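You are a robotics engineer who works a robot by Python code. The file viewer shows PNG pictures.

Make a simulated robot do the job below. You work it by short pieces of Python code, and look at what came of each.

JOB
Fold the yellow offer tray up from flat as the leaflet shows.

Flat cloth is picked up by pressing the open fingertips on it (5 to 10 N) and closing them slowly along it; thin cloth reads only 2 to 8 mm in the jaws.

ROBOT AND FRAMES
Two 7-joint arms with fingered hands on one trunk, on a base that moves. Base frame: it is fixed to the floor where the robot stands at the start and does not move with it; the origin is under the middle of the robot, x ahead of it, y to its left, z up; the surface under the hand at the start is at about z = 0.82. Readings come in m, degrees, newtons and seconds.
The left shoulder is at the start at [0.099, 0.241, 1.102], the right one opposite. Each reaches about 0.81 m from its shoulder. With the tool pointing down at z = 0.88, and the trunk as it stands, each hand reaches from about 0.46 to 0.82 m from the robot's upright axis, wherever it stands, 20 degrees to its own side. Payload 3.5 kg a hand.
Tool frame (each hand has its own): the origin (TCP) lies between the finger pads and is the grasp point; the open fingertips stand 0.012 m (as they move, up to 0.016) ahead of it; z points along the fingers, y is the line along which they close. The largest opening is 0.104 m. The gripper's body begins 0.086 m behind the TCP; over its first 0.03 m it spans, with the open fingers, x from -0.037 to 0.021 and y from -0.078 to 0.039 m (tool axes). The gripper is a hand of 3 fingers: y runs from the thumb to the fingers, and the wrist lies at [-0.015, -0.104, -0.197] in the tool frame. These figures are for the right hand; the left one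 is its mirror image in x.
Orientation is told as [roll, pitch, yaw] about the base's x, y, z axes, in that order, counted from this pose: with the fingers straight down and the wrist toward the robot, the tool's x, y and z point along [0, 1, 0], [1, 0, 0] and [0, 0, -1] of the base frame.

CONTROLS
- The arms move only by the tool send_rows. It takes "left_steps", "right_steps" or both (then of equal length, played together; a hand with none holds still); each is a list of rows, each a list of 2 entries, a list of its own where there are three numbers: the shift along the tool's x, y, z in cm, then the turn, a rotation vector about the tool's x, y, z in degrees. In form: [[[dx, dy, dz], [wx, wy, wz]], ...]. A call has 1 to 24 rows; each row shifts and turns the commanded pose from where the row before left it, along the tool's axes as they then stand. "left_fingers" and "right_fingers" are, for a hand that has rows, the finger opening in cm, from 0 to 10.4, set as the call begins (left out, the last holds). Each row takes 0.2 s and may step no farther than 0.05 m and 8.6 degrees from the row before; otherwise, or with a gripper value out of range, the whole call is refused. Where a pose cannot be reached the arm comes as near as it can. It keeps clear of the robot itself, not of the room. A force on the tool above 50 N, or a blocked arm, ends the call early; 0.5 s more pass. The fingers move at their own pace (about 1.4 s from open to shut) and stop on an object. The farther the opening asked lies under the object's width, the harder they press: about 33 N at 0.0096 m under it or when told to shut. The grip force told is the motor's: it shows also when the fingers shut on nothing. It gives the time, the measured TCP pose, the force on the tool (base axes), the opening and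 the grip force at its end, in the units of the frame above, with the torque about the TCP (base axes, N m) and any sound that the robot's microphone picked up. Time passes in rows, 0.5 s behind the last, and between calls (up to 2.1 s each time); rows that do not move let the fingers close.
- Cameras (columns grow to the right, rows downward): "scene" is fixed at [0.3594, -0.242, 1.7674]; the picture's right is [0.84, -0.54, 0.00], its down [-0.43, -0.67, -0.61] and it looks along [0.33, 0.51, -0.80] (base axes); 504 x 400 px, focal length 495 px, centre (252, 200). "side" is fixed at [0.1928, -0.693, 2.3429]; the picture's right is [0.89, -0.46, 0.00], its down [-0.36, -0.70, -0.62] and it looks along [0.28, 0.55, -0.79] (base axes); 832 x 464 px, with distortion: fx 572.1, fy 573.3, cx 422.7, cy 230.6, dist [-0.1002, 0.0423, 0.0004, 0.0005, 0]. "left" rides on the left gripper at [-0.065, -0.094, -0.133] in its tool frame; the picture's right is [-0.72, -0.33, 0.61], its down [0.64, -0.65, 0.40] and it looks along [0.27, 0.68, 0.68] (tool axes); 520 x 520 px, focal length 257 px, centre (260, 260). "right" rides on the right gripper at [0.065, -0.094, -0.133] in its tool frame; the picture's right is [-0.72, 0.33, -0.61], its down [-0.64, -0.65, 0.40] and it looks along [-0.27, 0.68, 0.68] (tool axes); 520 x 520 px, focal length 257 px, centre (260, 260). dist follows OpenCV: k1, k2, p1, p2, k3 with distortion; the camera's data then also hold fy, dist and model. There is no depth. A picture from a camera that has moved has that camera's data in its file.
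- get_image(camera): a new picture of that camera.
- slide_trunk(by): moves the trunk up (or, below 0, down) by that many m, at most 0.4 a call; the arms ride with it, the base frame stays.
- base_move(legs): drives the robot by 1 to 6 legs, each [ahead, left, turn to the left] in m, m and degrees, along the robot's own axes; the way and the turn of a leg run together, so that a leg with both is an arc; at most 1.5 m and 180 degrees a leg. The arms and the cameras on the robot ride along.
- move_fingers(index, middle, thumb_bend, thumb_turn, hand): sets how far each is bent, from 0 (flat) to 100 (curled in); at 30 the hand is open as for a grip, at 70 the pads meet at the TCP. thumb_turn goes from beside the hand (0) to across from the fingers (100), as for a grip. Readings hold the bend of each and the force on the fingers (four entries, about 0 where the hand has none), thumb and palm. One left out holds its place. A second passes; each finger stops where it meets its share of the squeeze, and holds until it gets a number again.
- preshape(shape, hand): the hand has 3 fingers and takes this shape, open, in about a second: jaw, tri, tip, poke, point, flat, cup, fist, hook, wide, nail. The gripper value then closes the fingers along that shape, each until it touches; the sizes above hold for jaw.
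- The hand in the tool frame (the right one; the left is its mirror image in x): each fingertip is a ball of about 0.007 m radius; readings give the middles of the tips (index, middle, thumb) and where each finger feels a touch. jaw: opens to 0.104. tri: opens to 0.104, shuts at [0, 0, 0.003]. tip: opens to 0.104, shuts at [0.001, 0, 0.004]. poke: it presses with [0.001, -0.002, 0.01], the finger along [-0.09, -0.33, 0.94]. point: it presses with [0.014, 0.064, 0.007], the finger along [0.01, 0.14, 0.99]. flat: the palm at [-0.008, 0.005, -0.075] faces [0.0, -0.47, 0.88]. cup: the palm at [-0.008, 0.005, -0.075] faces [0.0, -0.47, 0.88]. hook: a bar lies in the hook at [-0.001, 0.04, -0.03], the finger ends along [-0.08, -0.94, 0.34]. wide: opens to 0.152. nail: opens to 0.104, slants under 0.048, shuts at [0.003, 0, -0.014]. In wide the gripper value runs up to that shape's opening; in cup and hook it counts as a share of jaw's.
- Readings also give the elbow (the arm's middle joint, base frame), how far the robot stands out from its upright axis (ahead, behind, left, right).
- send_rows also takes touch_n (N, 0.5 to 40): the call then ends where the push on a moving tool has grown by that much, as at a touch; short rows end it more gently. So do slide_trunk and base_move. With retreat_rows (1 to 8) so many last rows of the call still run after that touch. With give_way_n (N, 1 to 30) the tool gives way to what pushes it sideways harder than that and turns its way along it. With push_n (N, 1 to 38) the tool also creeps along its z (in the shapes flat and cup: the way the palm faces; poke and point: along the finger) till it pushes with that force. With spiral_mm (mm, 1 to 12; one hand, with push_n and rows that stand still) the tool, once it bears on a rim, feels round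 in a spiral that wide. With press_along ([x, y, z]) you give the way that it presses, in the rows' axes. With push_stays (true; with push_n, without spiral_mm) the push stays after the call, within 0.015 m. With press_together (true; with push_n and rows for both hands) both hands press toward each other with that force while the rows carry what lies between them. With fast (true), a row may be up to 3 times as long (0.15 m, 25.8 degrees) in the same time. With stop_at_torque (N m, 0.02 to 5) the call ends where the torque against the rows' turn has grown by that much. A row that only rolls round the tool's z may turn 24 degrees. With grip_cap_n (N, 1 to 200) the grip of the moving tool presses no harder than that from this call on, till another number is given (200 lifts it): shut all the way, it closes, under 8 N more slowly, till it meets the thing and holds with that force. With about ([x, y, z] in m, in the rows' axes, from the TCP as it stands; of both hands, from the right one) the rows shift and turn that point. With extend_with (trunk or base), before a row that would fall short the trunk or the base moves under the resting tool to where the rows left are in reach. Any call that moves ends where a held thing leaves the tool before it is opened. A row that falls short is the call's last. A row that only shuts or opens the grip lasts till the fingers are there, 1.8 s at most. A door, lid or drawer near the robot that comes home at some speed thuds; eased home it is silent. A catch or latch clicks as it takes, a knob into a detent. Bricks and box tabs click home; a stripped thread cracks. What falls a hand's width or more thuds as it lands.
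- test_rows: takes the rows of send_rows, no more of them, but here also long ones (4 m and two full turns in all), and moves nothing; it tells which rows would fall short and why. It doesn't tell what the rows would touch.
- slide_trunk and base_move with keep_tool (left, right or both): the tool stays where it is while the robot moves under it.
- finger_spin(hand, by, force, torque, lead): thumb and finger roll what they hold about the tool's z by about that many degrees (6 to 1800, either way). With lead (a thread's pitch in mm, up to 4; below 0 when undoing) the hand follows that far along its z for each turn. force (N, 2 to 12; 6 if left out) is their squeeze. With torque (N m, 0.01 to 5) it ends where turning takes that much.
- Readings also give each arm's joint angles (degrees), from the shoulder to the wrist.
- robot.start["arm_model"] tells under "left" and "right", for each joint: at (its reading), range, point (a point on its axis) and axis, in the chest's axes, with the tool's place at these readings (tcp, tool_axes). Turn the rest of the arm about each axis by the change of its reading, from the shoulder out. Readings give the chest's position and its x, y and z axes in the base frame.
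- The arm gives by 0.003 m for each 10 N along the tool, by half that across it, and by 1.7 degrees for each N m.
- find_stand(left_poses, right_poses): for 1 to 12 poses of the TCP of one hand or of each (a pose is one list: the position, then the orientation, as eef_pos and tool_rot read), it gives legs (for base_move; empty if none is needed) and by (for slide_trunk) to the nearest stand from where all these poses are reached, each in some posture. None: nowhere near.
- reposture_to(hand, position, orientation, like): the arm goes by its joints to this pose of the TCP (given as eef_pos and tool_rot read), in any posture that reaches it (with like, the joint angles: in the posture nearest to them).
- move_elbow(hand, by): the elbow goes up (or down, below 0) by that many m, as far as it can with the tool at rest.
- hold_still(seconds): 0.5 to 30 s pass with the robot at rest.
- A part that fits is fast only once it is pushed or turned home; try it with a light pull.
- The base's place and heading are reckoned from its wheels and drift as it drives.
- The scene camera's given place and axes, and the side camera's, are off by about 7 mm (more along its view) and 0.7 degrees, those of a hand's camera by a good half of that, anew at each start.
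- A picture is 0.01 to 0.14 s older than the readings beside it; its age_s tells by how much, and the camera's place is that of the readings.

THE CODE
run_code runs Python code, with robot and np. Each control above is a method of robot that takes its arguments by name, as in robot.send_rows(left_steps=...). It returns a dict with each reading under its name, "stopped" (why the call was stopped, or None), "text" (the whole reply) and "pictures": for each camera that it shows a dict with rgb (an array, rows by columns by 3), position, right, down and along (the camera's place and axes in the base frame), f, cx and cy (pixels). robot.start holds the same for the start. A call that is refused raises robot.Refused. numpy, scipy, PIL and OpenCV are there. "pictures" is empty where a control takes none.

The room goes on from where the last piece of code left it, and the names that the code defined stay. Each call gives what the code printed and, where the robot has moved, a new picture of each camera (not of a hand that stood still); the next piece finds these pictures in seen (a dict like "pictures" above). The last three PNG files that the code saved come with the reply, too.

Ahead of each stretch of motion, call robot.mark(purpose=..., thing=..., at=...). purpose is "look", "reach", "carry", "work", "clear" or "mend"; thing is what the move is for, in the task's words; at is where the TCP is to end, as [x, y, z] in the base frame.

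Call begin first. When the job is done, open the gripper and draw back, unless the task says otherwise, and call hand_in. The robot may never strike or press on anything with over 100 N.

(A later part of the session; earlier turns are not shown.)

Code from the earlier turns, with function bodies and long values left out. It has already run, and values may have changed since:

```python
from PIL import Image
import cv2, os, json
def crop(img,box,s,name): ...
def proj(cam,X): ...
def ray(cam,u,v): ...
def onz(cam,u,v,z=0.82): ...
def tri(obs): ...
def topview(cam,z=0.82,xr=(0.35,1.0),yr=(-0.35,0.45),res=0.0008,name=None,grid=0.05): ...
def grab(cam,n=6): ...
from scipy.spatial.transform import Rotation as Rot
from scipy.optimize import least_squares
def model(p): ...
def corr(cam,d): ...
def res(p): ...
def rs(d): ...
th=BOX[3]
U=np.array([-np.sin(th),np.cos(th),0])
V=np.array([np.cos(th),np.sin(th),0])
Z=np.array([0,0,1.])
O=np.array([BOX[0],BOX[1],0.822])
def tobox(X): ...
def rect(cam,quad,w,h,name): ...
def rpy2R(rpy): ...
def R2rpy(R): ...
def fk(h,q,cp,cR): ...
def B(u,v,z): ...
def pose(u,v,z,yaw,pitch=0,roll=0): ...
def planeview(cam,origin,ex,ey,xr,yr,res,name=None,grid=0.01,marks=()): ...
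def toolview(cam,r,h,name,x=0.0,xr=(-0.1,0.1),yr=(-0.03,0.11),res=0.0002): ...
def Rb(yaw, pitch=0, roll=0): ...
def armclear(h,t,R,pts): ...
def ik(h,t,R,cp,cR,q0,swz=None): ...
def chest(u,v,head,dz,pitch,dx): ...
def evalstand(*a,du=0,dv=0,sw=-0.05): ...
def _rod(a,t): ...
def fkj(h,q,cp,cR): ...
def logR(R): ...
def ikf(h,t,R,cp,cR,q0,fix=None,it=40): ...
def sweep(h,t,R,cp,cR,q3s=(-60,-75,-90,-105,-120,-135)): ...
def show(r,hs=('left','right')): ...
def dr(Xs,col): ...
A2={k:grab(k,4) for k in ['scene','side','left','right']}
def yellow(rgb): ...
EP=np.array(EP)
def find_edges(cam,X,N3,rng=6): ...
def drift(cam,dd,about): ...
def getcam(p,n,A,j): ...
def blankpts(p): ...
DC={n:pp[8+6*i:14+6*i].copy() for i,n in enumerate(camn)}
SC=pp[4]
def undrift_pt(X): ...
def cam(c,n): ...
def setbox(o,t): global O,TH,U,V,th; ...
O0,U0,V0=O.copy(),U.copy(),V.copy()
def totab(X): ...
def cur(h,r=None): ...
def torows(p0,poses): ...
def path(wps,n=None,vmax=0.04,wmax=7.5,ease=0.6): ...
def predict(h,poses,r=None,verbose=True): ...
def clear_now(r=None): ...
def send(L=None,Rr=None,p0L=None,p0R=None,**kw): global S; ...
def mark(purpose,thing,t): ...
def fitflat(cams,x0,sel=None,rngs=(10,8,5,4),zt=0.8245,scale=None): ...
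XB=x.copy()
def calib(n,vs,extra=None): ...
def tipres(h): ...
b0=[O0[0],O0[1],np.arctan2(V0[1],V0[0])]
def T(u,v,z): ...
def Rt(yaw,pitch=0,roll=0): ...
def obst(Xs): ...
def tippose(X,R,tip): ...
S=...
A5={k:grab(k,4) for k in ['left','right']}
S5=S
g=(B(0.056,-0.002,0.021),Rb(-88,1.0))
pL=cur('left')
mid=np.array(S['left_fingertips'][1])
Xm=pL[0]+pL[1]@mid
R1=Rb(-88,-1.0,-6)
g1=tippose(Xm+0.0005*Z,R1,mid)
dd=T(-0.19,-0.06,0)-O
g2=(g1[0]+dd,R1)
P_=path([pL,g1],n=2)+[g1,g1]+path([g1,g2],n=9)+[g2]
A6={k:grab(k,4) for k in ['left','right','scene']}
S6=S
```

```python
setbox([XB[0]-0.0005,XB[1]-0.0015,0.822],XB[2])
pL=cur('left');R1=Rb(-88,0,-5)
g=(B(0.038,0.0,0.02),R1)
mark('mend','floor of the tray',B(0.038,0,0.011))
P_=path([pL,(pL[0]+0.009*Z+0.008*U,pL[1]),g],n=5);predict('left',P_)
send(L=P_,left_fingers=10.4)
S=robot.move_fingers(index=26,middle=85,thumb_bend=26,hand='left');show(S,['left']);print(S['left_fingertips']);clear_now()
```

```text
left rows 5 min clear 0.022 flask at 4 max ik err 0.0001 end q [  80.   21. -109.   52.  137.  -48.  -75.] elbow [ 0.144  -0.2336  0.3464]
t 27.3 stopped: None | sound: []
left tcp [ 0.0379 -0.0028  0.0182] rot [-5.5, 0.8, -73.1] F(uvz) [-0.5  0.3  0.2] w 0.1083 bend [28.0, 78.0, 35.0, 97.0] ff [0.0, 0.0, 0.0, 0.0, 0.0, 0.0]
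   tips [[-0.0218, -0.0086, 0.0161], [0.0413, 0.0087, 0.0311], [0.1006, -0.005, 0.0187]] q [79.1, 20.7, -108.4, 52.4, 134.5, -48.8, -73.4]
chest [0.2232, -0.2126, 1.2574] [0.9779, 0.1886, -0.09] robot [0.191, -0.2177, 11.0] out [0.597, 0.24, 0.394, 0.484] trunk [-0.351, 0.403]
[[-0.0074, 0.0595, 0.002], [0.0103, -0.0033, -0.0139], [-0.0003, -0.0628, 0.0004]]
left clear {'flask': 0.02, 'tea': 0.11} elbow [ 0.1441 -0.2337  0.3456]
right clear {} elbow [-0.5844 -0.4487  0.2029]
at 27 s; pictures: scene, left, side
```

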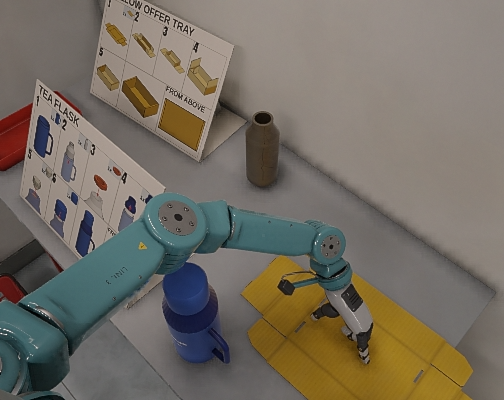

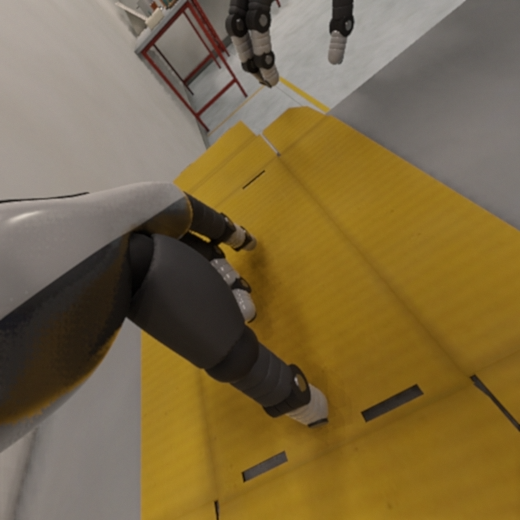

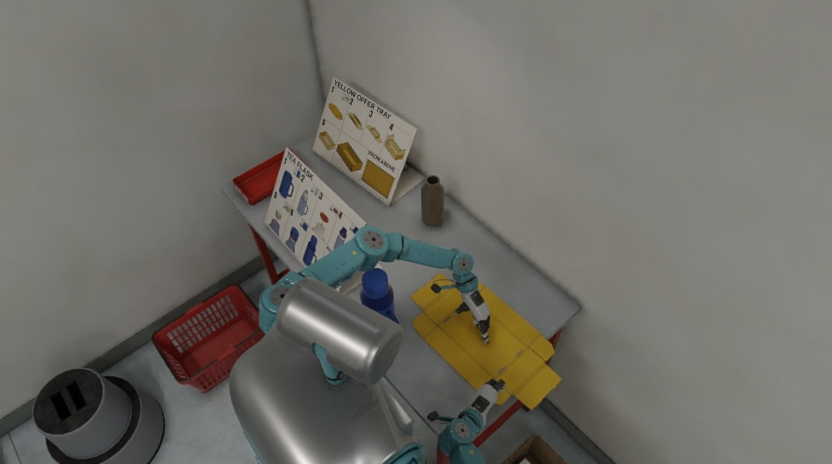

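```python
S=robot.move_elbow(hand='left',by=0.035);clear_now();print(S['left_joint angles'],S['left_fingertips'],S['left_bend'])
pL=cur('left');R1=Rb(-88,0.6,-5)
send(L=[(pL[0]-Z*0.002*(i+1)+V*0.0005*min(i+1,4),R1) for i in range(7)],touch_n=3);show(S,['left']);print(S.get('left_touch'),S['left_fingertips'])
pL=cur('left');dd=T(-0.19,-0.06,0)-O;g2=(pL[0]+dd,pL[1])
P_=[pL]*3+path([pL,g2],n=9)+[g2]
mark('carry','yellow offer tray',g2[0])
send(L=P_,push_n=7,push_stays=True);show(S,['left']);clear_now();print(S.get('left_touch'),S['left_fingertips'])
```

```text
left clear {'flask': 0.046} elbow [ 0.1244 -0.2211  0.3754]
right clear {} elbow [-0.5852 -0.4496  0.2082]
[87.9, 16.1, -131.1, 52.7, 162.3, -43.4, -85.2] [[-0.0074, 0.0595, 0.002], [0.0097, -0.0123, -0.0271], [-0.0003, -0.0628, 0.0004]] [28.0, 85.0, 34.0, 98.0]
t 30.3 stopped: stopped in row 7 (left hand): the force on the tool changed by as much as was asked; the commanded pose now lies on the row's line, as far along as the tool got | sound: []
left tcp [0.0382 0.0005 0.0087] rot [-4.6, -0.5, -72.4] F(uvz) [0.5 0.2 4.7] w 0.1102 bend [25.0, 85.0, 35.0, 98.0] ff [0.0, 0.2, 0.0, 0.0, 4.4, 0.0]
   tips [[-0.0275, -0.0026, 0.0104], [0.0512, 0.0118, 0.0348], [0.0968, 0.001, 0.0069]] q [82.6, 18.3, -121.4, 50.7, 152.1, -44.2, -82.7]
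chest [0.2245, -0.212, 1.2569] [0.978, 0.1886, -0.0893] robot [0.191, -0.2177, 11.0] out [0.591, 0.24, 0.388, 0.484] trunk [-0.352, 0.402]
[None, None, [0.0044, -0.0589, 0.0068]] [[-0.0059, 0.0655, -0.0007], [0.0097, -0.0123, -0.0271], [0.003, -0.0585, 0.0011]]
t 33.4 stopped: None | sound: []
left tcp [-0.0297 -0.0194  0.0077] rot [-4.7, 0.0, -72.4] F(uvz) [1.4 0.2 7.9] w 0.1054 bend [27.0, 85.0, 37.0, 97.0] ff [0.1, 0.1, 0.1, 0.0, 7.5, 0.0]
   tips [[-0.0924, -0.023, 0.0066], [-0.017, -0.0081, 0.0339], [0.027, -0.0192, 0.0066]] q [83.0, 11.5, -121.8, 53.4, 147.9, -38.3, -73.1]
chest [0.2244, -0.2119, 1.257] [0.978, 0.1886, -0.0892] robot [0.191, -0.2177, 11.0] out [0.582, 0.24, 0.355, 0.484] trunk [-0.352, 0.402]
left clear {'flask': 0.036} elbow [ 0.0992 -0.2231  0.3555]
right clear {} elbow [-0.5836 -0.4493  0.2042]
[None, None, [0.0051, -0.0602, 0.0073]] [[-0.0061, 0.0624, 0.0016], [0.0097, -0.0123, -0.0271], [0.0027, -0.0567, 0.0009]]
at 33 s; pictures: scene, left, side
```

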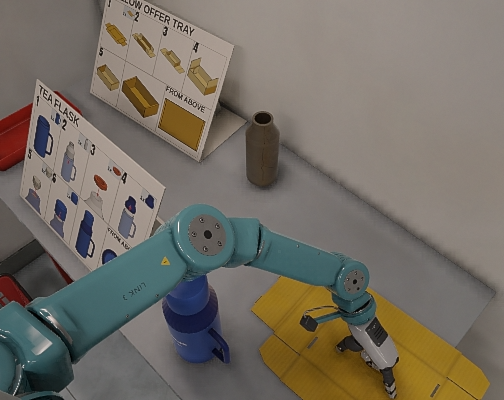

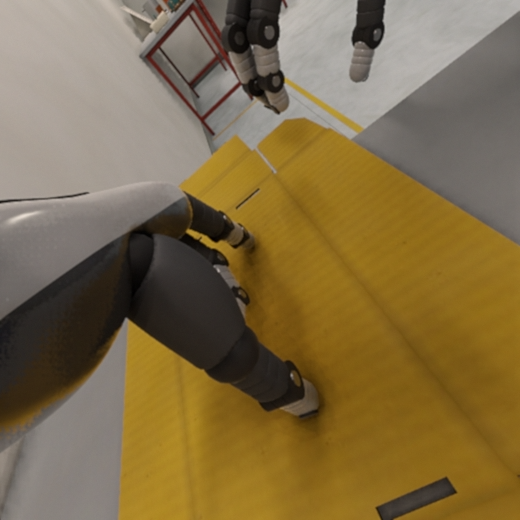

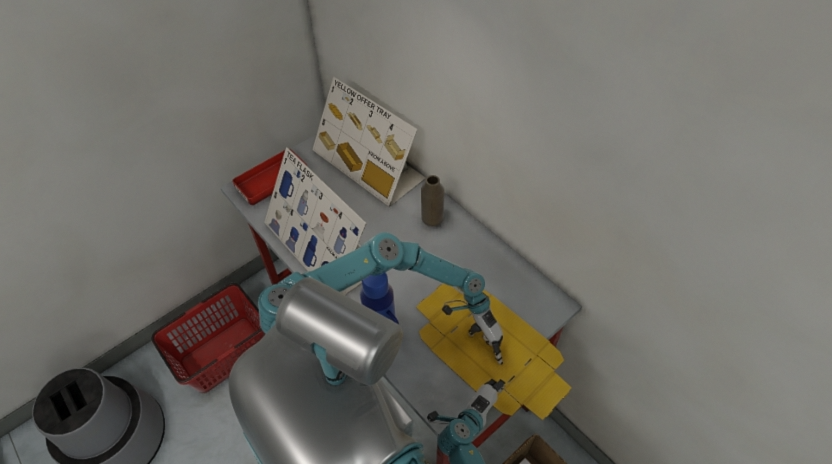

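```python
A7={k:grab(k,4) for k in ['left','right','scene','side']};S7=S
cs=cam(A7['scene'],'scene')
x0=XB+np.r_[(-0.035*U-0.01*V)[:2],0]
x=fitflat([cs,cam(A7['side'],'side')],x0,rngs=(12,10,8,5,4))
xl=fitflat([cam(A7['left'],'left')],x);xr=fitflat([cam(A7['right'],'right')],x)
toolview(cam(A7['right'],'right'),S7,'left','a.png',x=-0.002,xr=(-0.08,0.08),yr=(-0.025,0.11),res=0.00016)
planeview(cam(A7['side'],'side'),O0+0.0023*Z,-U0,V0,(-0.2,0.45),(-0.3,0.2),0.0007,'b.png',grid=0.05)
Image.fromarray(A7['right']['rgb']).resize((1040,1040),Image.LANCZOS).save('c.png')
```

```text
n [99, 181] rms 0.15 table frame [-0.1589 -0.046   0.    ] yaw 16.63
n [98] rms 0.68 table frame [-0.1499 -0.0441  0.    ] yaw 16.73
n [94] rms 0.29 table frame [-0.1576 -0.0487  0.    ] yaw 16.73
at 33 s; pictures: a.png, b.png, c.png
```

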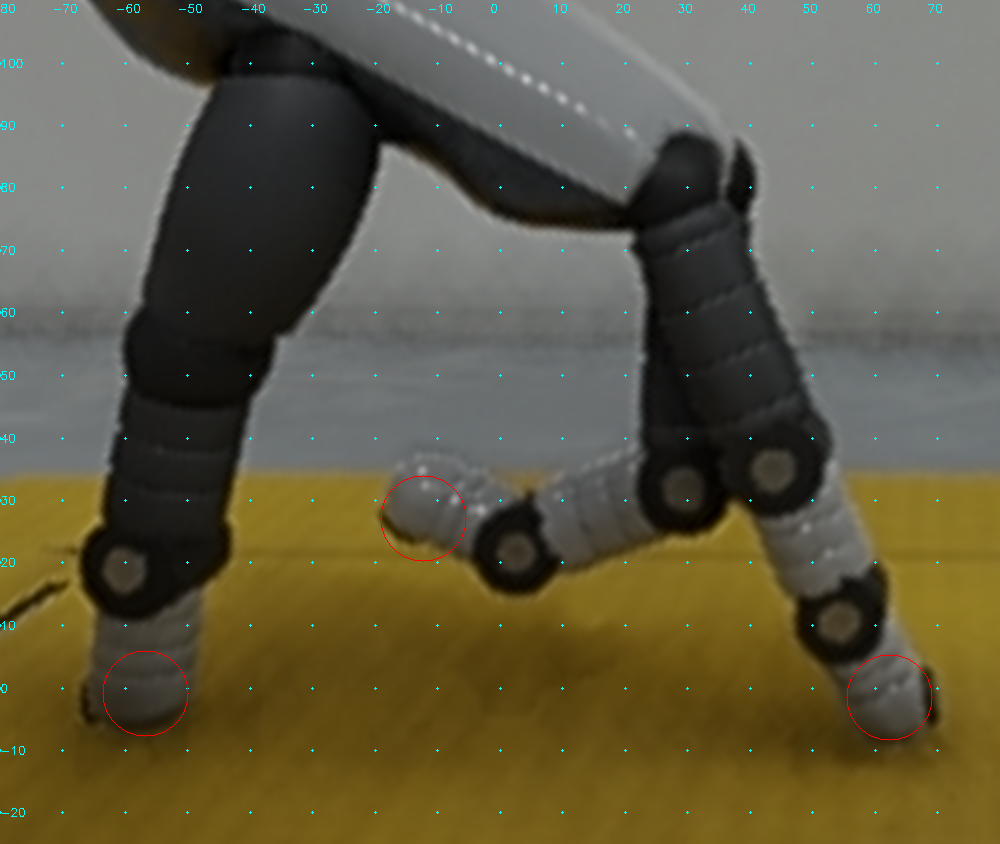

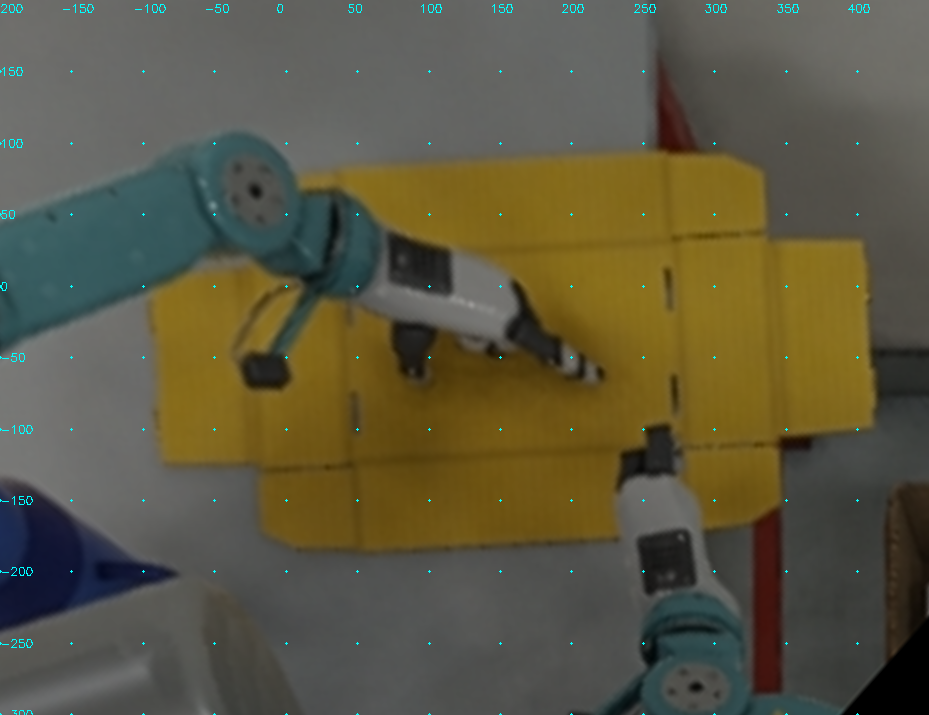

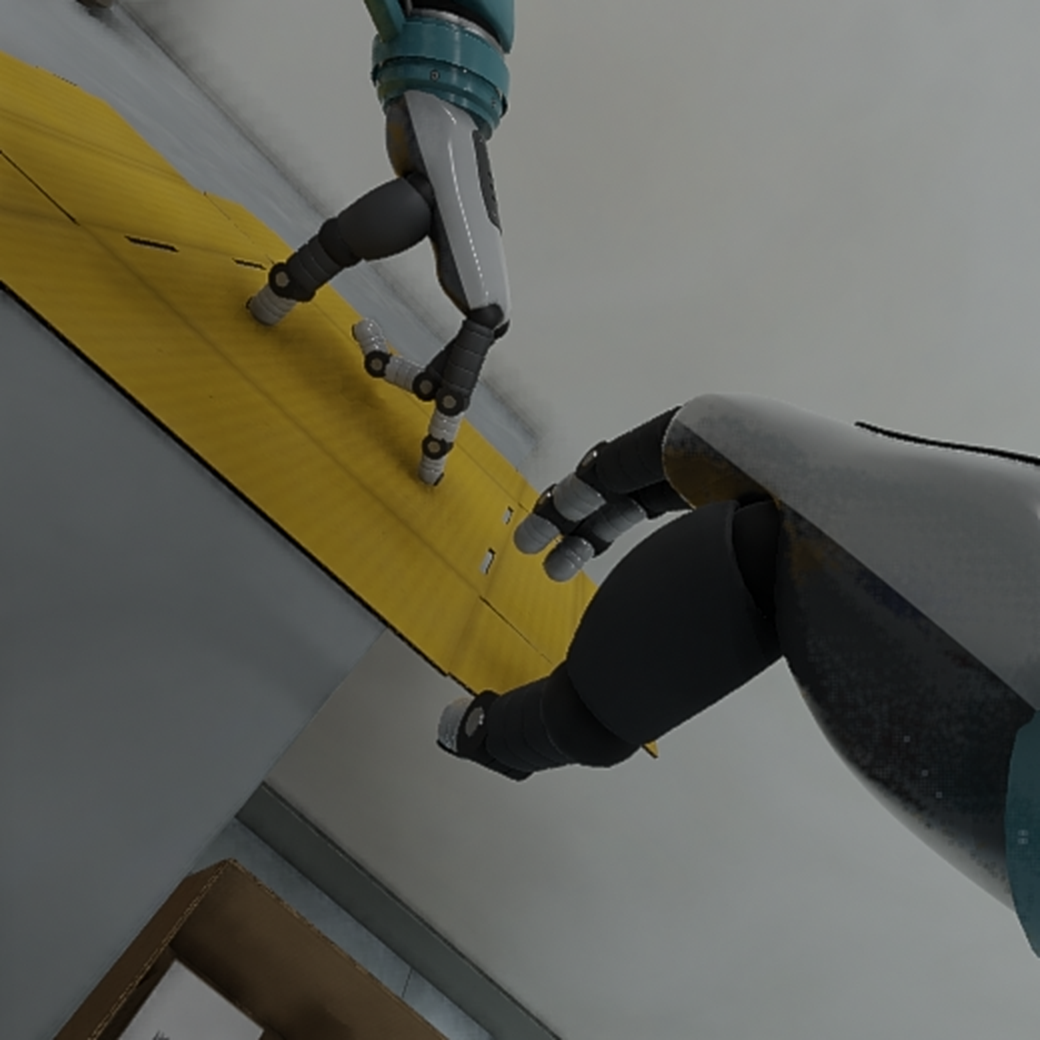

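```python
xb=(x+2*xr)/3;setbox([xb[0],xb[1],0.822],xb[2]);show(S)
THB=np.array(S['right_fingertips'][2]);RN=Rb(0,25);uN=-0.108
def nearc(phi,rho): a_=np.radians(phi);return B(uN,-0.072-rho*np.cos(a_),0.002+rho*np.sin(a_))
rhoN=lambda ph:np.interp(ph,[-10,0,15,40,70,130],[0.066,0.0645,0.0615,0.056,0.050,0.048])
pR=cur('right')
W=[pR,tippose(B(uN,-0.156,0.004),RN,THB),tippose(B(uN,-0.148,-0.009),RN,THB),tippose(nearc(-10,0.066),RN,THB)]
P1=path(W,n=7);P2=[tippose(nearc(ph,rhoN(ph)),RN,THB) for ph in(-7,-3,2,8,15,22,30)]
print(totab(B(uN,-0.148,-0.009)));predict('right',P1+P2)
mark('work','near long wall of the tray',P2[-1][0])
send(Rr=P1+P2);show(S);print(S.get('right_touch'))
```

```text
t 33.4 stopped: None | sound: []
left tcp [ 0.0082 -0.0124  0.0077] rot [-4.7, 0.0, -72.4] F(uvz) [1.4 0.2 7.9] w 0.1054 bend [27.0, 85.0, 37.0, 97.0] ff [0.1, 0.1, 0.1, 0.0, 7.5, 0.0]
   tips [[-0.0543, -0.0176, 0.0066], [0.0206, -0.0007, 0.0339], [0.0649, -0.0107, 0.0066]] q [83.0, 11.5, -121.8, 53.4, 147.9, -38.3, -73.1]
right tcp [-0.1135 -0.1378  0.0393] rot [0.1, -25.1, 23.7] F(uvz) [ 0.9  0.6 -0.4] w 0.0602 bend [47.0, 47.0, 47.0, 100.0] ff [0.1, 0.1, 0.0, 0.0, 0.1, 0.0]
   tips [[-0.1027, -0.1047, 0.0505], [-0.1201, -0.1013, 0.0509], [-0.1179, -0.1711, 0.0199]] q [26.1, 40.7, -73.8, 122.6, -28.9, -64.7, 77.6]
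chest [0.2244, -0.2119, 1.257] [0.978, 0.1886, -0.0892] robot [0.191, -0.2177, 11.0] out [0.582, 0.24, 0.355, 0.484] trunk [-0.352, 0.402]
[-0.2739 -0.1897 -0.009 ]
right rows 14 min clear 0.219 flask at 13 max ik err 0.0002 end q [ 30.  33. -70. 116. -25. -71.  76.] elbow [-0.5507 -0.4213  0.1944]
t 36.7 stopped: None | sound: []
left tcp [ 0.0087 -0.0119  0.0102] rot [-4.7, -0.1, -72.4] F(uvz) [0.8 0.  6.1] w 0.101 bend [27.0, 85.0, 37.0, 97.0] ff [0.0, 0.0, 0.0, 0.1, 6.6, 0.0]
   tips [[-0.0537, -0.0171, 0.0092], [0.0213, -0.0002, 0.0364], [0.0618, -0.0144, 0.0066]] q [83.2, 11.6, -121.7, 53.6, 147.9, -38.3, -72.9]
right tcp [-0.1071 -0.0868  0.0515] rot [0.2, -25.1, 16.4] F(uvz) [-0.4 -1.2  0.1] w 0.0602 bend [47.0, 47.0, 47.0, 99.0] ff [0.0, 0.1, 0.0, 0.0, 0.0, 0.0]
   tips [[-0.1006, -0.0525, 0.0627], [-0.1183, -0.0514, 0.0631], [-0.1072, -0.1203, 0.0321]] q [30.1, 32.5, -70.0, 116.0, -24.6, -70.5, 75.6]
chest [0.2244, -0.212, 1.2571] [0.978, 0.1886, -0.089] robot [0.191, -0.2177, 11.0] out [0.582, 0.24, 0.355, 0.448] trunk [-0.352, 0.402]
None
at 37 s; pictures: scene, right, left, side
```

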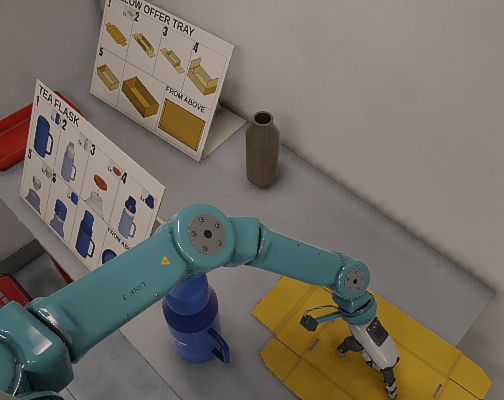

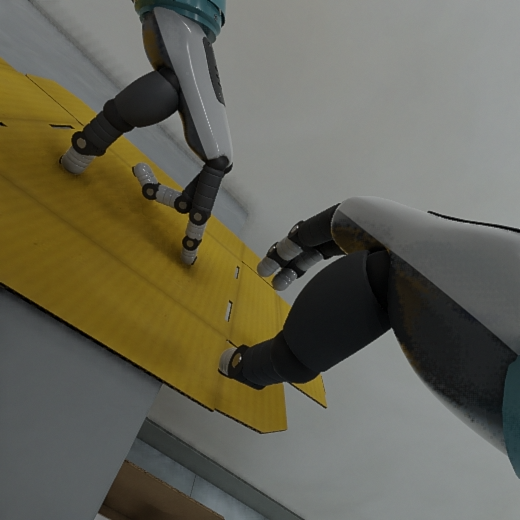

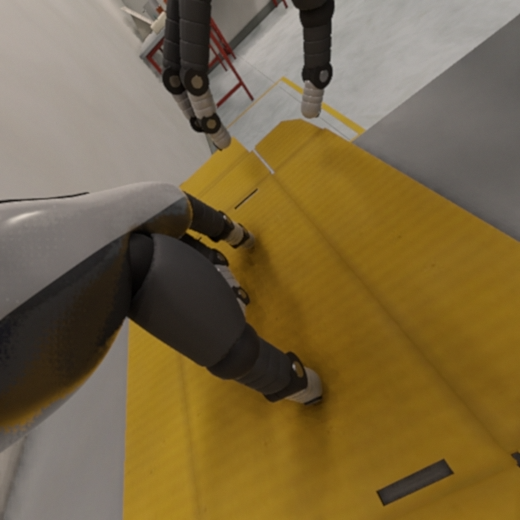

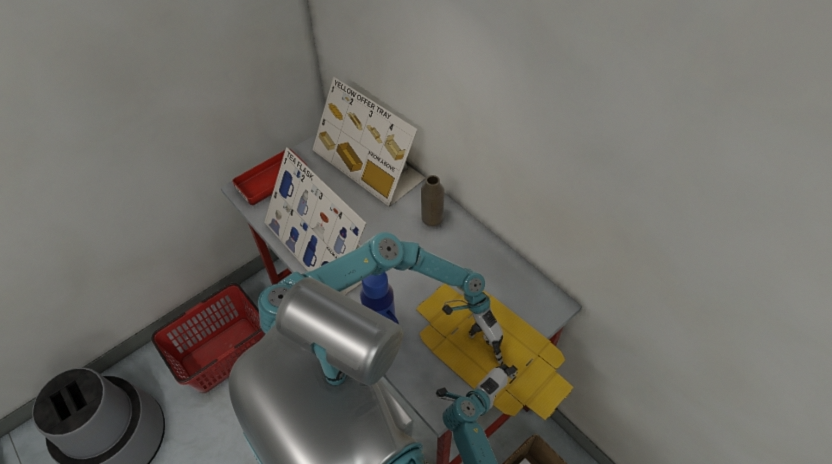

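```python
A8={k:grab(k,4) for k in ['left','right','scene','side']};S8=S
notnear=~(EP[:,1]<-0.075)
x=fitflat([cam(A8['scene'],'scene'),cam(A8['side'],'side')],x,sel=notnear)
xr=fitflat([cam(A8['right'],'right')],x,sel=notnear);xl=fitflat([cam(A8['left'],'left')],x,sel=notnear)
# articulated model of the tray, for overlays
def rotax(a_,deg): return Rot.from_rotvec(np.array(a_,float)*np.radians(deg)).as_matrix()
def panels(ang):
    g=lambda k:ang.get(k,0.0);out={};zt=0.0023
    def W(M,t,pts): return np.array([M@np.array([p_[0],p_[1],0.0])+t for p_ in pts])
    I=np.eye(3);t0=np.array([0,0,zt])
    out['floor']=W(I,t0,[(.1185,.072),(-.1185,.072),(-.1185,-.072),(.1185,-.072)])
    for sv,nv in((1,'F'),(-1,'N')):
        M=rotax([sv,0,0],g(nv));t=t0+[0,sv*.072,0]
        out[nv]=W(M,t,[(.1155,0),(.1155,sv*.063),(-.1155,sv*.063),(-.1155,0)])
        for su,nu in((1,'L'),(-1,'R')):
            M2=M@rotax([0,-su,0],g(nv+nu));t2=t+M@[su*.1155,0,0]
            out[nv+nu]=W(M2,t2,[(0,sv*.003),(su*.0675,sv*.003),(su*.0675,sv*.045),(su*.0445,sv*.0575),(0,sv*.061)])
    for su,nu in((1,'L'),(-1,'R')):
        M=rotax([0,-su,0],g(nu));t=t0+[su*.1185,0,0]
        out[nu]=W(M,t,[(0,.0735),(su*.065,.0735),(su*.065,-.0735),(0,-.0735)])
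        t=t+M@[su*.065,0,0];M=M@rotax([0,-su,0],g(nu+'s'))
        out[nu+'s']=W(M,t,[(0,.0695),(su*.006,.0695),(su*.006,-.0695),(0,-.0695)])
        t=t+M@[su*.006,0,0];M=M@rotax([0,-su,0],g(nu+'i'))
        out[nu+'i']=W(M,t,[(0,.0695),(su*.0608,.066),(su*.0608,.05),(su*.0635,.048),(su*.0635,.028),(su*.0608,.026),(su*.0608,-.026),(su*.0635,-.028),(su*.0635,-.048),(su*.0608,-.05),(su*.0608,-.066),(0,-.0695)])
    return {k:O+(v_*[SC,SC,1])@np.array([U,V,Z]) for k,v_ in out.items()}
def overlay(c,ang,name=None,s=2,box=None,r=None,only=None):
    box=box or (0,0,c['rgb'].shape[1],c['rgb'].shape[0])
    im=np.array(Image.fromarray(c['rgb']).crop(box).resize(((box[2]-box[0])*s,(box[3]-box[1])*s),Image.LANCZOS));im=(255*(im/255.)**0.8).astype('u1').copy()
    if ang is not None:
      for k,X in panels(ang).items():
        if only and k not in only: continue
        if ((X-c['position'])@c['along']).min()<0.01: continue
        uv=(proj(c,X)-box[:2])*s;cv2.polylines(im,[np.round(uv*4).astype(int).reshape(-1,1,2)],True,(0,255,255) if len(k)==1 else (255,0,255),1,cv2.LINE_AA,2)
    if r:
        for h in('left','right'):
            t,R=cur(h,r)
            for f in r[h+'_fingertips']:
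                X=t+R@np.array(f);d=(X-c['position'])@c['along']
                if d>0.02: cv2.circle(im,tuple(int(a_) for a_ in(proj(c,X)-box[:2])*s),int(0.007/d*c['f']*s),(255,0,0),1)
    if name: Image.fromarray(im).save(name)
    return im
setbox([xr[0],xr[1],0.822],xr[2])
overlay(cam(A8['right'],'right'),{},'a.png',r=S);overlay(cam(A8['left'],'left'),{},'b.png',r=S);
```

```text
n [74, 122] rms 0.15 table frame [-0.1627 -0.0459  0.    ] yaw 17.75
n [66] rms 0.37 table frame [-0.155  -0.0515  0.    ] yaw 17.75
n [52] rms 0.37 table frame [-0.1532 -0.045   0.    ] yaw 17.87
at 37 s; pictures: a.png, b.png
```

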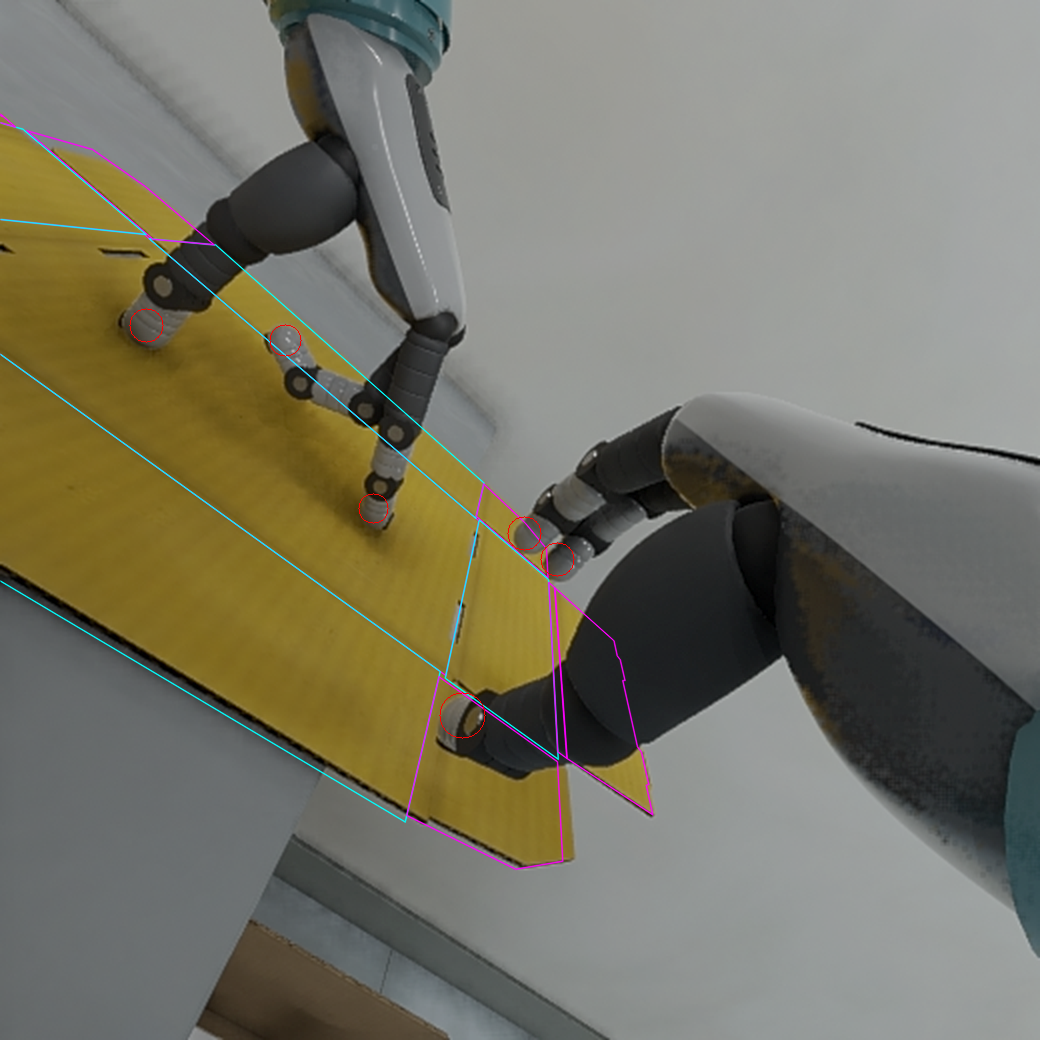

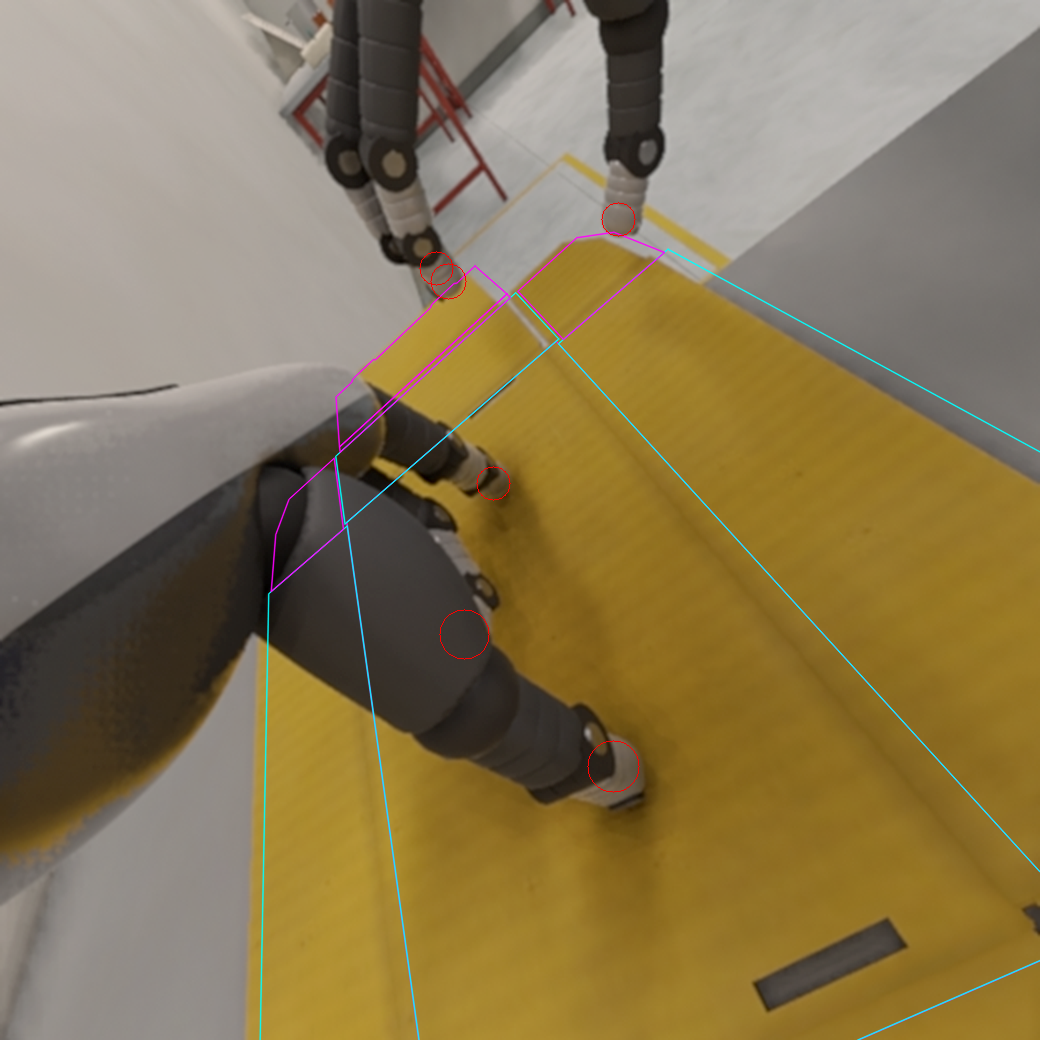

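```python
def fitpts(obs,x0,zt=0.8243):
    def rr(p):
        Uu=np.array([-np.sin(p[2]),np.cos(p[2]),0]);Vv=np.array([np.cos(p[2]),np.sin(p[2]),0]);r=[]
        for c,(u,v),px in obs: r+=list(proj(c,np.array([p[0],p[1],zt])+SC*(u*Uu+v*Vv))-px)
        return r
    s=least_squares(rr,x0);print('res',np.round(s.fun,1),totab([s.x[0],s.x[1],0.822]),np.degrees(s.x[2]));return s.x
setbox([x[0],x[1],0.822],x[2])
ims=[planeview(cam(A8[n],n),O+0.0023*Z,-U,V,(-0.15,0.2),(-0.15,0.1),0.0005) for n in('left','right','side','scene')]
Image.fromarray(np.vstack([np.hstack(ims[:2]),np.hstack(ims[2:])])).save('a.png')
```

```text
at 37 s; pictures: a.png
```

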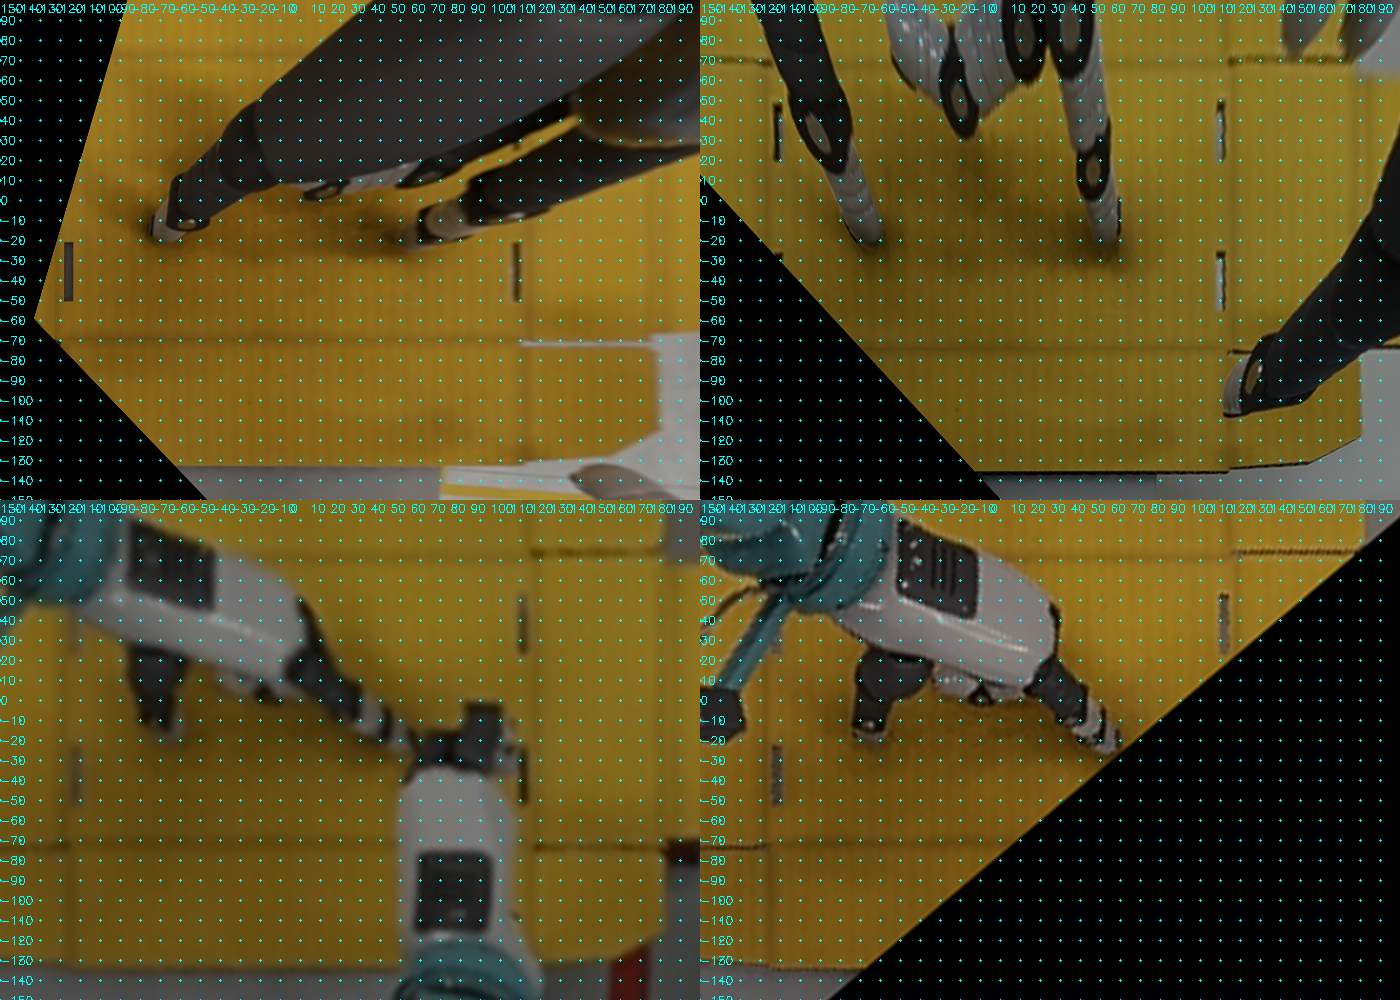

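```python
pL=cur('left');thb=np.array(S['left_fingertips'][2])+[0,0,0.006];Xt=pL[0]+pL[1]@thb
R1=pL[1]@Rot.from_euler('x',3.0,degrees=True).as_matrix()
g=tippose(Xt,R1,thb)
mark('mend','floor of the tray',g[0])
send(L=path([pL,g],n=2)+[g]*3,push_n=10,push_stays=True);show(S,['left']);print(S.get('left_touch'))
RN=Rb(0,40);uN=-0.102
rhoN=lambda ph:np.interp(ph,[-19,0,22.5,130],[0.0564,0.0515,0.047,0.047])
pR=cur('right')
W=[pR,tippose(B(uN,-0.148,0.018),Rb(0,35),THB),tippose(B(uN,-0.151,-0.004),RN,THB),tippose(B(uN,-0.143,-0.017),RN,THB),tippose(nearc(-20,0.0575),RN,THB)]
P1=path(W,n=9);P2=[tippose(nearc(ph,rhoN(ph)),RN,THB) for ph in(-16,-11,-5,2,10,18,26,33)]
predict('right',P1+P2);print(robot.test_rows(right_steps=torows(pR,P1+P2))['text'])
mark('work','near long wall of the tray',P2[-1][0])
send(Rr=P1+P2);show(S);print(S.get('right_touch'))
```

```text
t 38.2 stopped: None | sound: []
left tcp [ 0.0108 -0.0157  0.0036] rot [-4.6, 1.5, -72.6] F(uvz) [1.  1.2 3. ] w 0.1268 bend [20.0, 85.0, 12.0, 97.0] ff [3.3, 0.0, 0.1, 0.0, 0.7, 0.0]
   tips [[-0.0614, -0.0222, 0.0061], [0.0223, -0.0038, 0.0301], [0.0802, -0.0133, 0.0082]] q [82.9, 10.0, -122.8, 52.1, 146.9, -38.5, -71.5]
chest [0.2246, -0.2119, 1.2571] [0.978, 0.1886, -0.0893] robot [0.191, -0.2177, 11.0] out [0.583, 0.24, 0.347, 0.447] trunk [-0.352, 0.402]
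[[-0.007, 0.0736, 0.0007], None, [0.002, -0.0683, 0.0047]]
right rows 17 min clear 0.220 flask at 0 max ik err 0.0002 end q [ 25.  33. -73. 111. -49. -64.  89.] elbow [-0.551  -0.443   0.1852]
every row is in reach
right fingertips at the last pose, as now bent (base frame): [[0.688, -0.201, 0.897], [0.693, -0.217, 0.897], [0.634, -0.225, 0.85]]
t 39.0 stopped: stopped in row 2 (left hand): the held thing left the tool; the commanded pose is now the measured one | sound: []
left tcp [ 0.0105 -0.0154  0.0048] rot [-4.7, 1.3, -72.7] F(uvz) [ 0.5 -0.8  6.5] w 0.1276 bend [22.0, 85.0, 22.0, 97.0] ff [5.5, 0.0, 0.1, 0.0, 0.3, 0.0]
   tips [[-0.0603, -0.0227, 0.0066], [0.0221, -0.0035, 0.0313], [0.0815, -0.0126, 0.0088]] q [82.7, 10.0, -122.4, 51.9, 147.0, -38.7, -72.0]
right tcp [-0.1007 -0.0915  0.0508] rot [0.1, -25.1, 16.5] F(uvz) [ 0.8  0.2 -0.1] w 0.0602 bend [47.0, 47.0, 47.0, 99.0] ff [0.0, 0.0, 0.0, 0.0, 0.1, 0.1]
   tips [[-0.0948, -0.0571, 0.062], [-0.1125, -0.0563, 0.0624], [-0.1003, -0.125, 0.0314]] q [29.8, 32.4, -69.9, 116.0, -24.9, -70.5, 75.5]
chest [0.2244, -0.2119, 1.2572] [0.978, 0.1886, -0.0891] robot [0.191, -0.2177, 11.0] out [0.583, 0.24, 0.347, 0.447] trunk [-0.352, 0.402]
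None
at 39 s; pictures: scene, left, side
```

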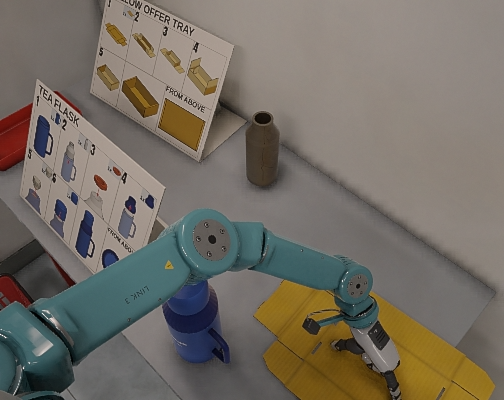

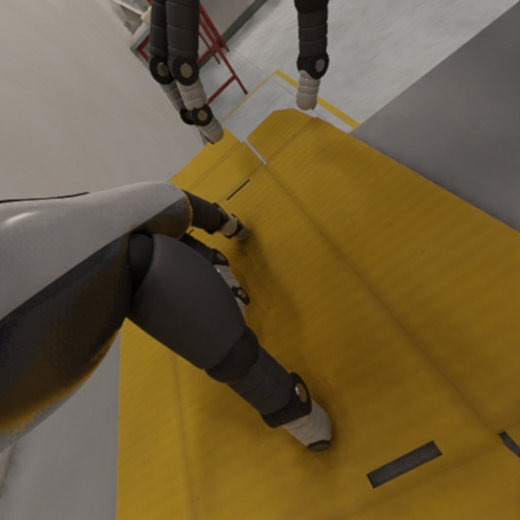

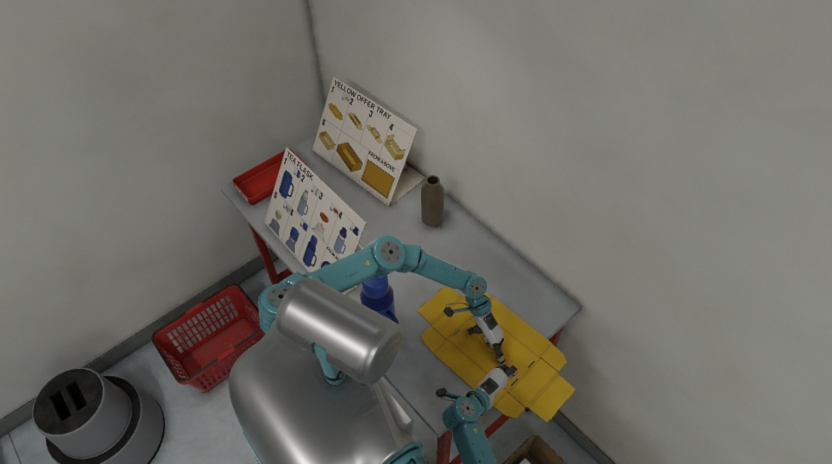

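```python
def refit(sel=None,names=('scene','side'),n=3,rngs=(10,8,5,4),dx=(0,0,0)):
    global AA,XB
    AA={k:cam(grab(k,n),k) for k in ['left','right','scene','side']}
    XB=fitflat([AA[k] for k in names],[O[0]+dx[0],O[1]+dx[1],th+dx[2]],sel=sel,rngs=rngs);setbox([XB[0],XB[1],0.822],XB[2])
refit();show(S)
RN=Rb(0,40);uN=-0.102
pR=cur('right')
W=[pR,tippose(B(uN,-0.148,0.018),Rb(0,35),THB),tippose(B(uN,-0.151,-0.004),RN,THB),tippose(B(uN,-0.143,-0.017),RN,THB),tippose(nearc(-20,0.0575),RN,THB)]
P1=path(W,n=9);P2=[tippose(nearc(ph,rhoN(ph)),RN,THB) for ph in(-16,-11,-5,2,10,18,26,33)]
print(totab(nearc(-20,0.0575)))
mark('work','near long wall of the tray',P2[-1][0])
send(Rr=P1+P2);show(S);print(S.get('right_touch'))
```

```text
n [94, 179] rms 0.15 table frame [-0.1705 -0.0467  0.    ] yaw 17.74
t 39.0 stopped: stopped in row 2 (left hand): the held thing left the tool; the commanded pose is now the measured one | sound: []
left tcp [ 0.0182 -0.0142  0.0048] rot [-4.7, 1.3, -72.7] F(uvz) [ 0.5 -0.8  6.5] w 0.1276 bend [22.0, 85.0, 22.0, 97.0] ff [5.5, 0.0, 0.1, 0.0, 0.3, 0.0]
   tips [[-0.0526, -0.0215, 0.0066], [0.0298, -0.0022, 0.0313], [0.0892, -0.0113, 0.0088]] q [82.7, 10.0, -122.4, 51.9, 147.0, -38.7, -72.0]
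right tcp [-0.093  -0.0902  0.0508] rot [0.1, -25.1, 16.5] F(uvz) [ 0.8  0.2 -0.1] w 0.0602 bend [47.0, 47.0, 47.0, 99.0] ff [0.0, 0.0, 0.0, 0.0, 0.1, 0.1]
   tips [[-0.0871, -0.0558, 0.062], [-0.1048, -0.055, 0.0624], [-0.0926, -0.1237, 0.0314]] q [29.8, 32.4, -69.9, 116.0, -24.9, -70.5, 75.5]
chest [0.2244, -0.2119, 1.2572] [0.978, 0.1886, -0.0891] robot [0.191, -0.2177, 11.0] out [0.583, 0.24, 0.347, 0.447] trunk [-0.352, 0.402]
[-0.2813 -0.165  -0.0177]
t 42.9 stopped: None | sound: []
left tcp [ 0.0168 -0.0132  0.0039] rot [-4.6, 1.0, -72.5] F(uvz) [ 0.8  1.1 10.7] w 0.128 bend [21.0, 85.0, 18.0, 97.0] ff [8.7, 0.0, 0.0, 0.0, 1.8, 0.0]
   tips [[-0.0543, -0.0193, 0.0062], [0.0286, -0.0013, 0.0303], [0.0881, -0.0109, 0.0074]] q [82.4, 10.0, -122.1, 51.7, 146.9, -38.6, -72.2]
right tcp [-0.1022 -0.0828  0.0543] rot [0.0, -40.2, 17.8] F(uvz) [-1.7 -2.2 -5.1] w 0.0609 bend [47.0, 47.0, 46.0, 100.0] ff [0.0, 0.0, 0.0, 0.0, 5.3, 0.1]
   tips [[-0.0955, -0.0527, 0.074], [-0.1132, -0.0516, 0.0747], [-0.1036, -0.1102, 0.0269]] q [24.1, 34.2, -71.1, 111.3, -49.2, -62.2, 88.8]
chest [0.2242, -0.2122, 1.2574] [0.978, 0.1886, -0.0888] robot [0.191, -0.2177, 11.0] out [0.582, 0.24, 0.347, 0.456] trunk [-0.352, 0.402]
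[None, None, [-0.0016, -0.0358, -0.005]]
at 43 s; pictures: scene, right, side
```

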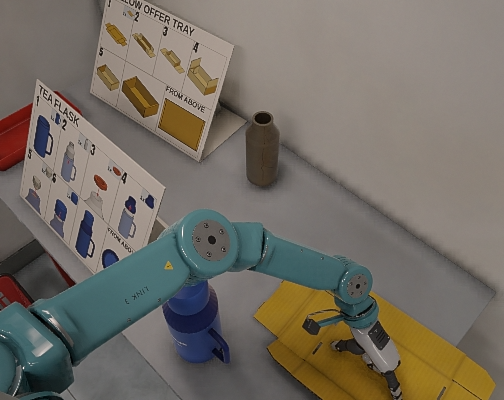

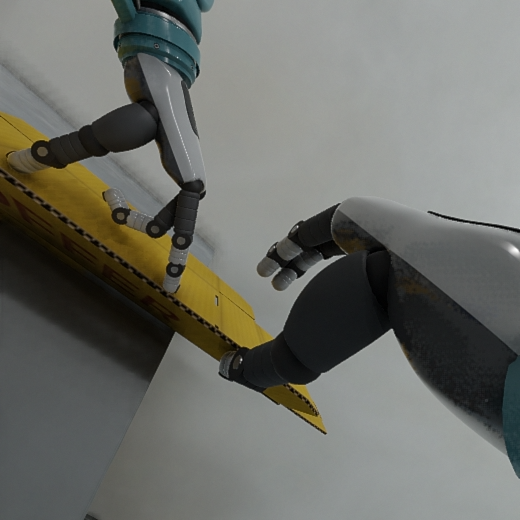

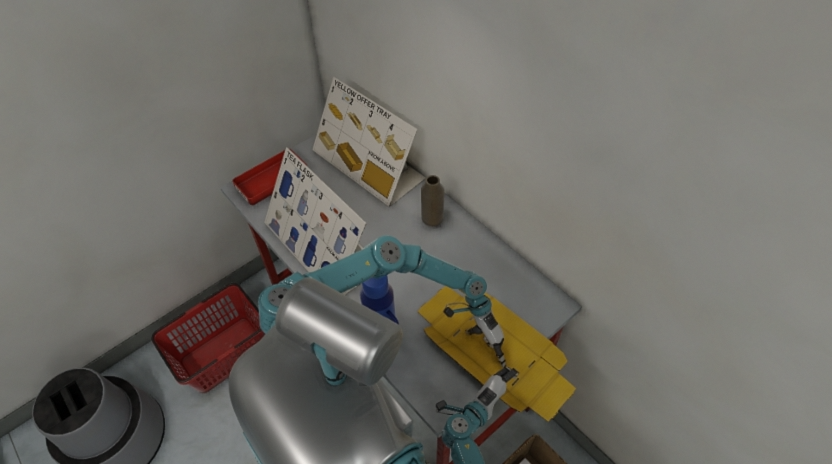

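```python
refit(sel=notnear)
overlay(AA['right'],{'N':38},'a.png',s=3,box=(0,80,360,460),r=S);overlay(AA['left'],{'N':38},'b.png',r=S);overlay(AA['scene'],{'N':38},'c.png',s=4,box=(240,260,504,400),r=S);
```

```text
n [76, 121] rms 0.14 table frame [-0.1712 -0.0454  0.    ] yaw 18.29
at 43 s; pictures: a.png, b.png, c.png
```

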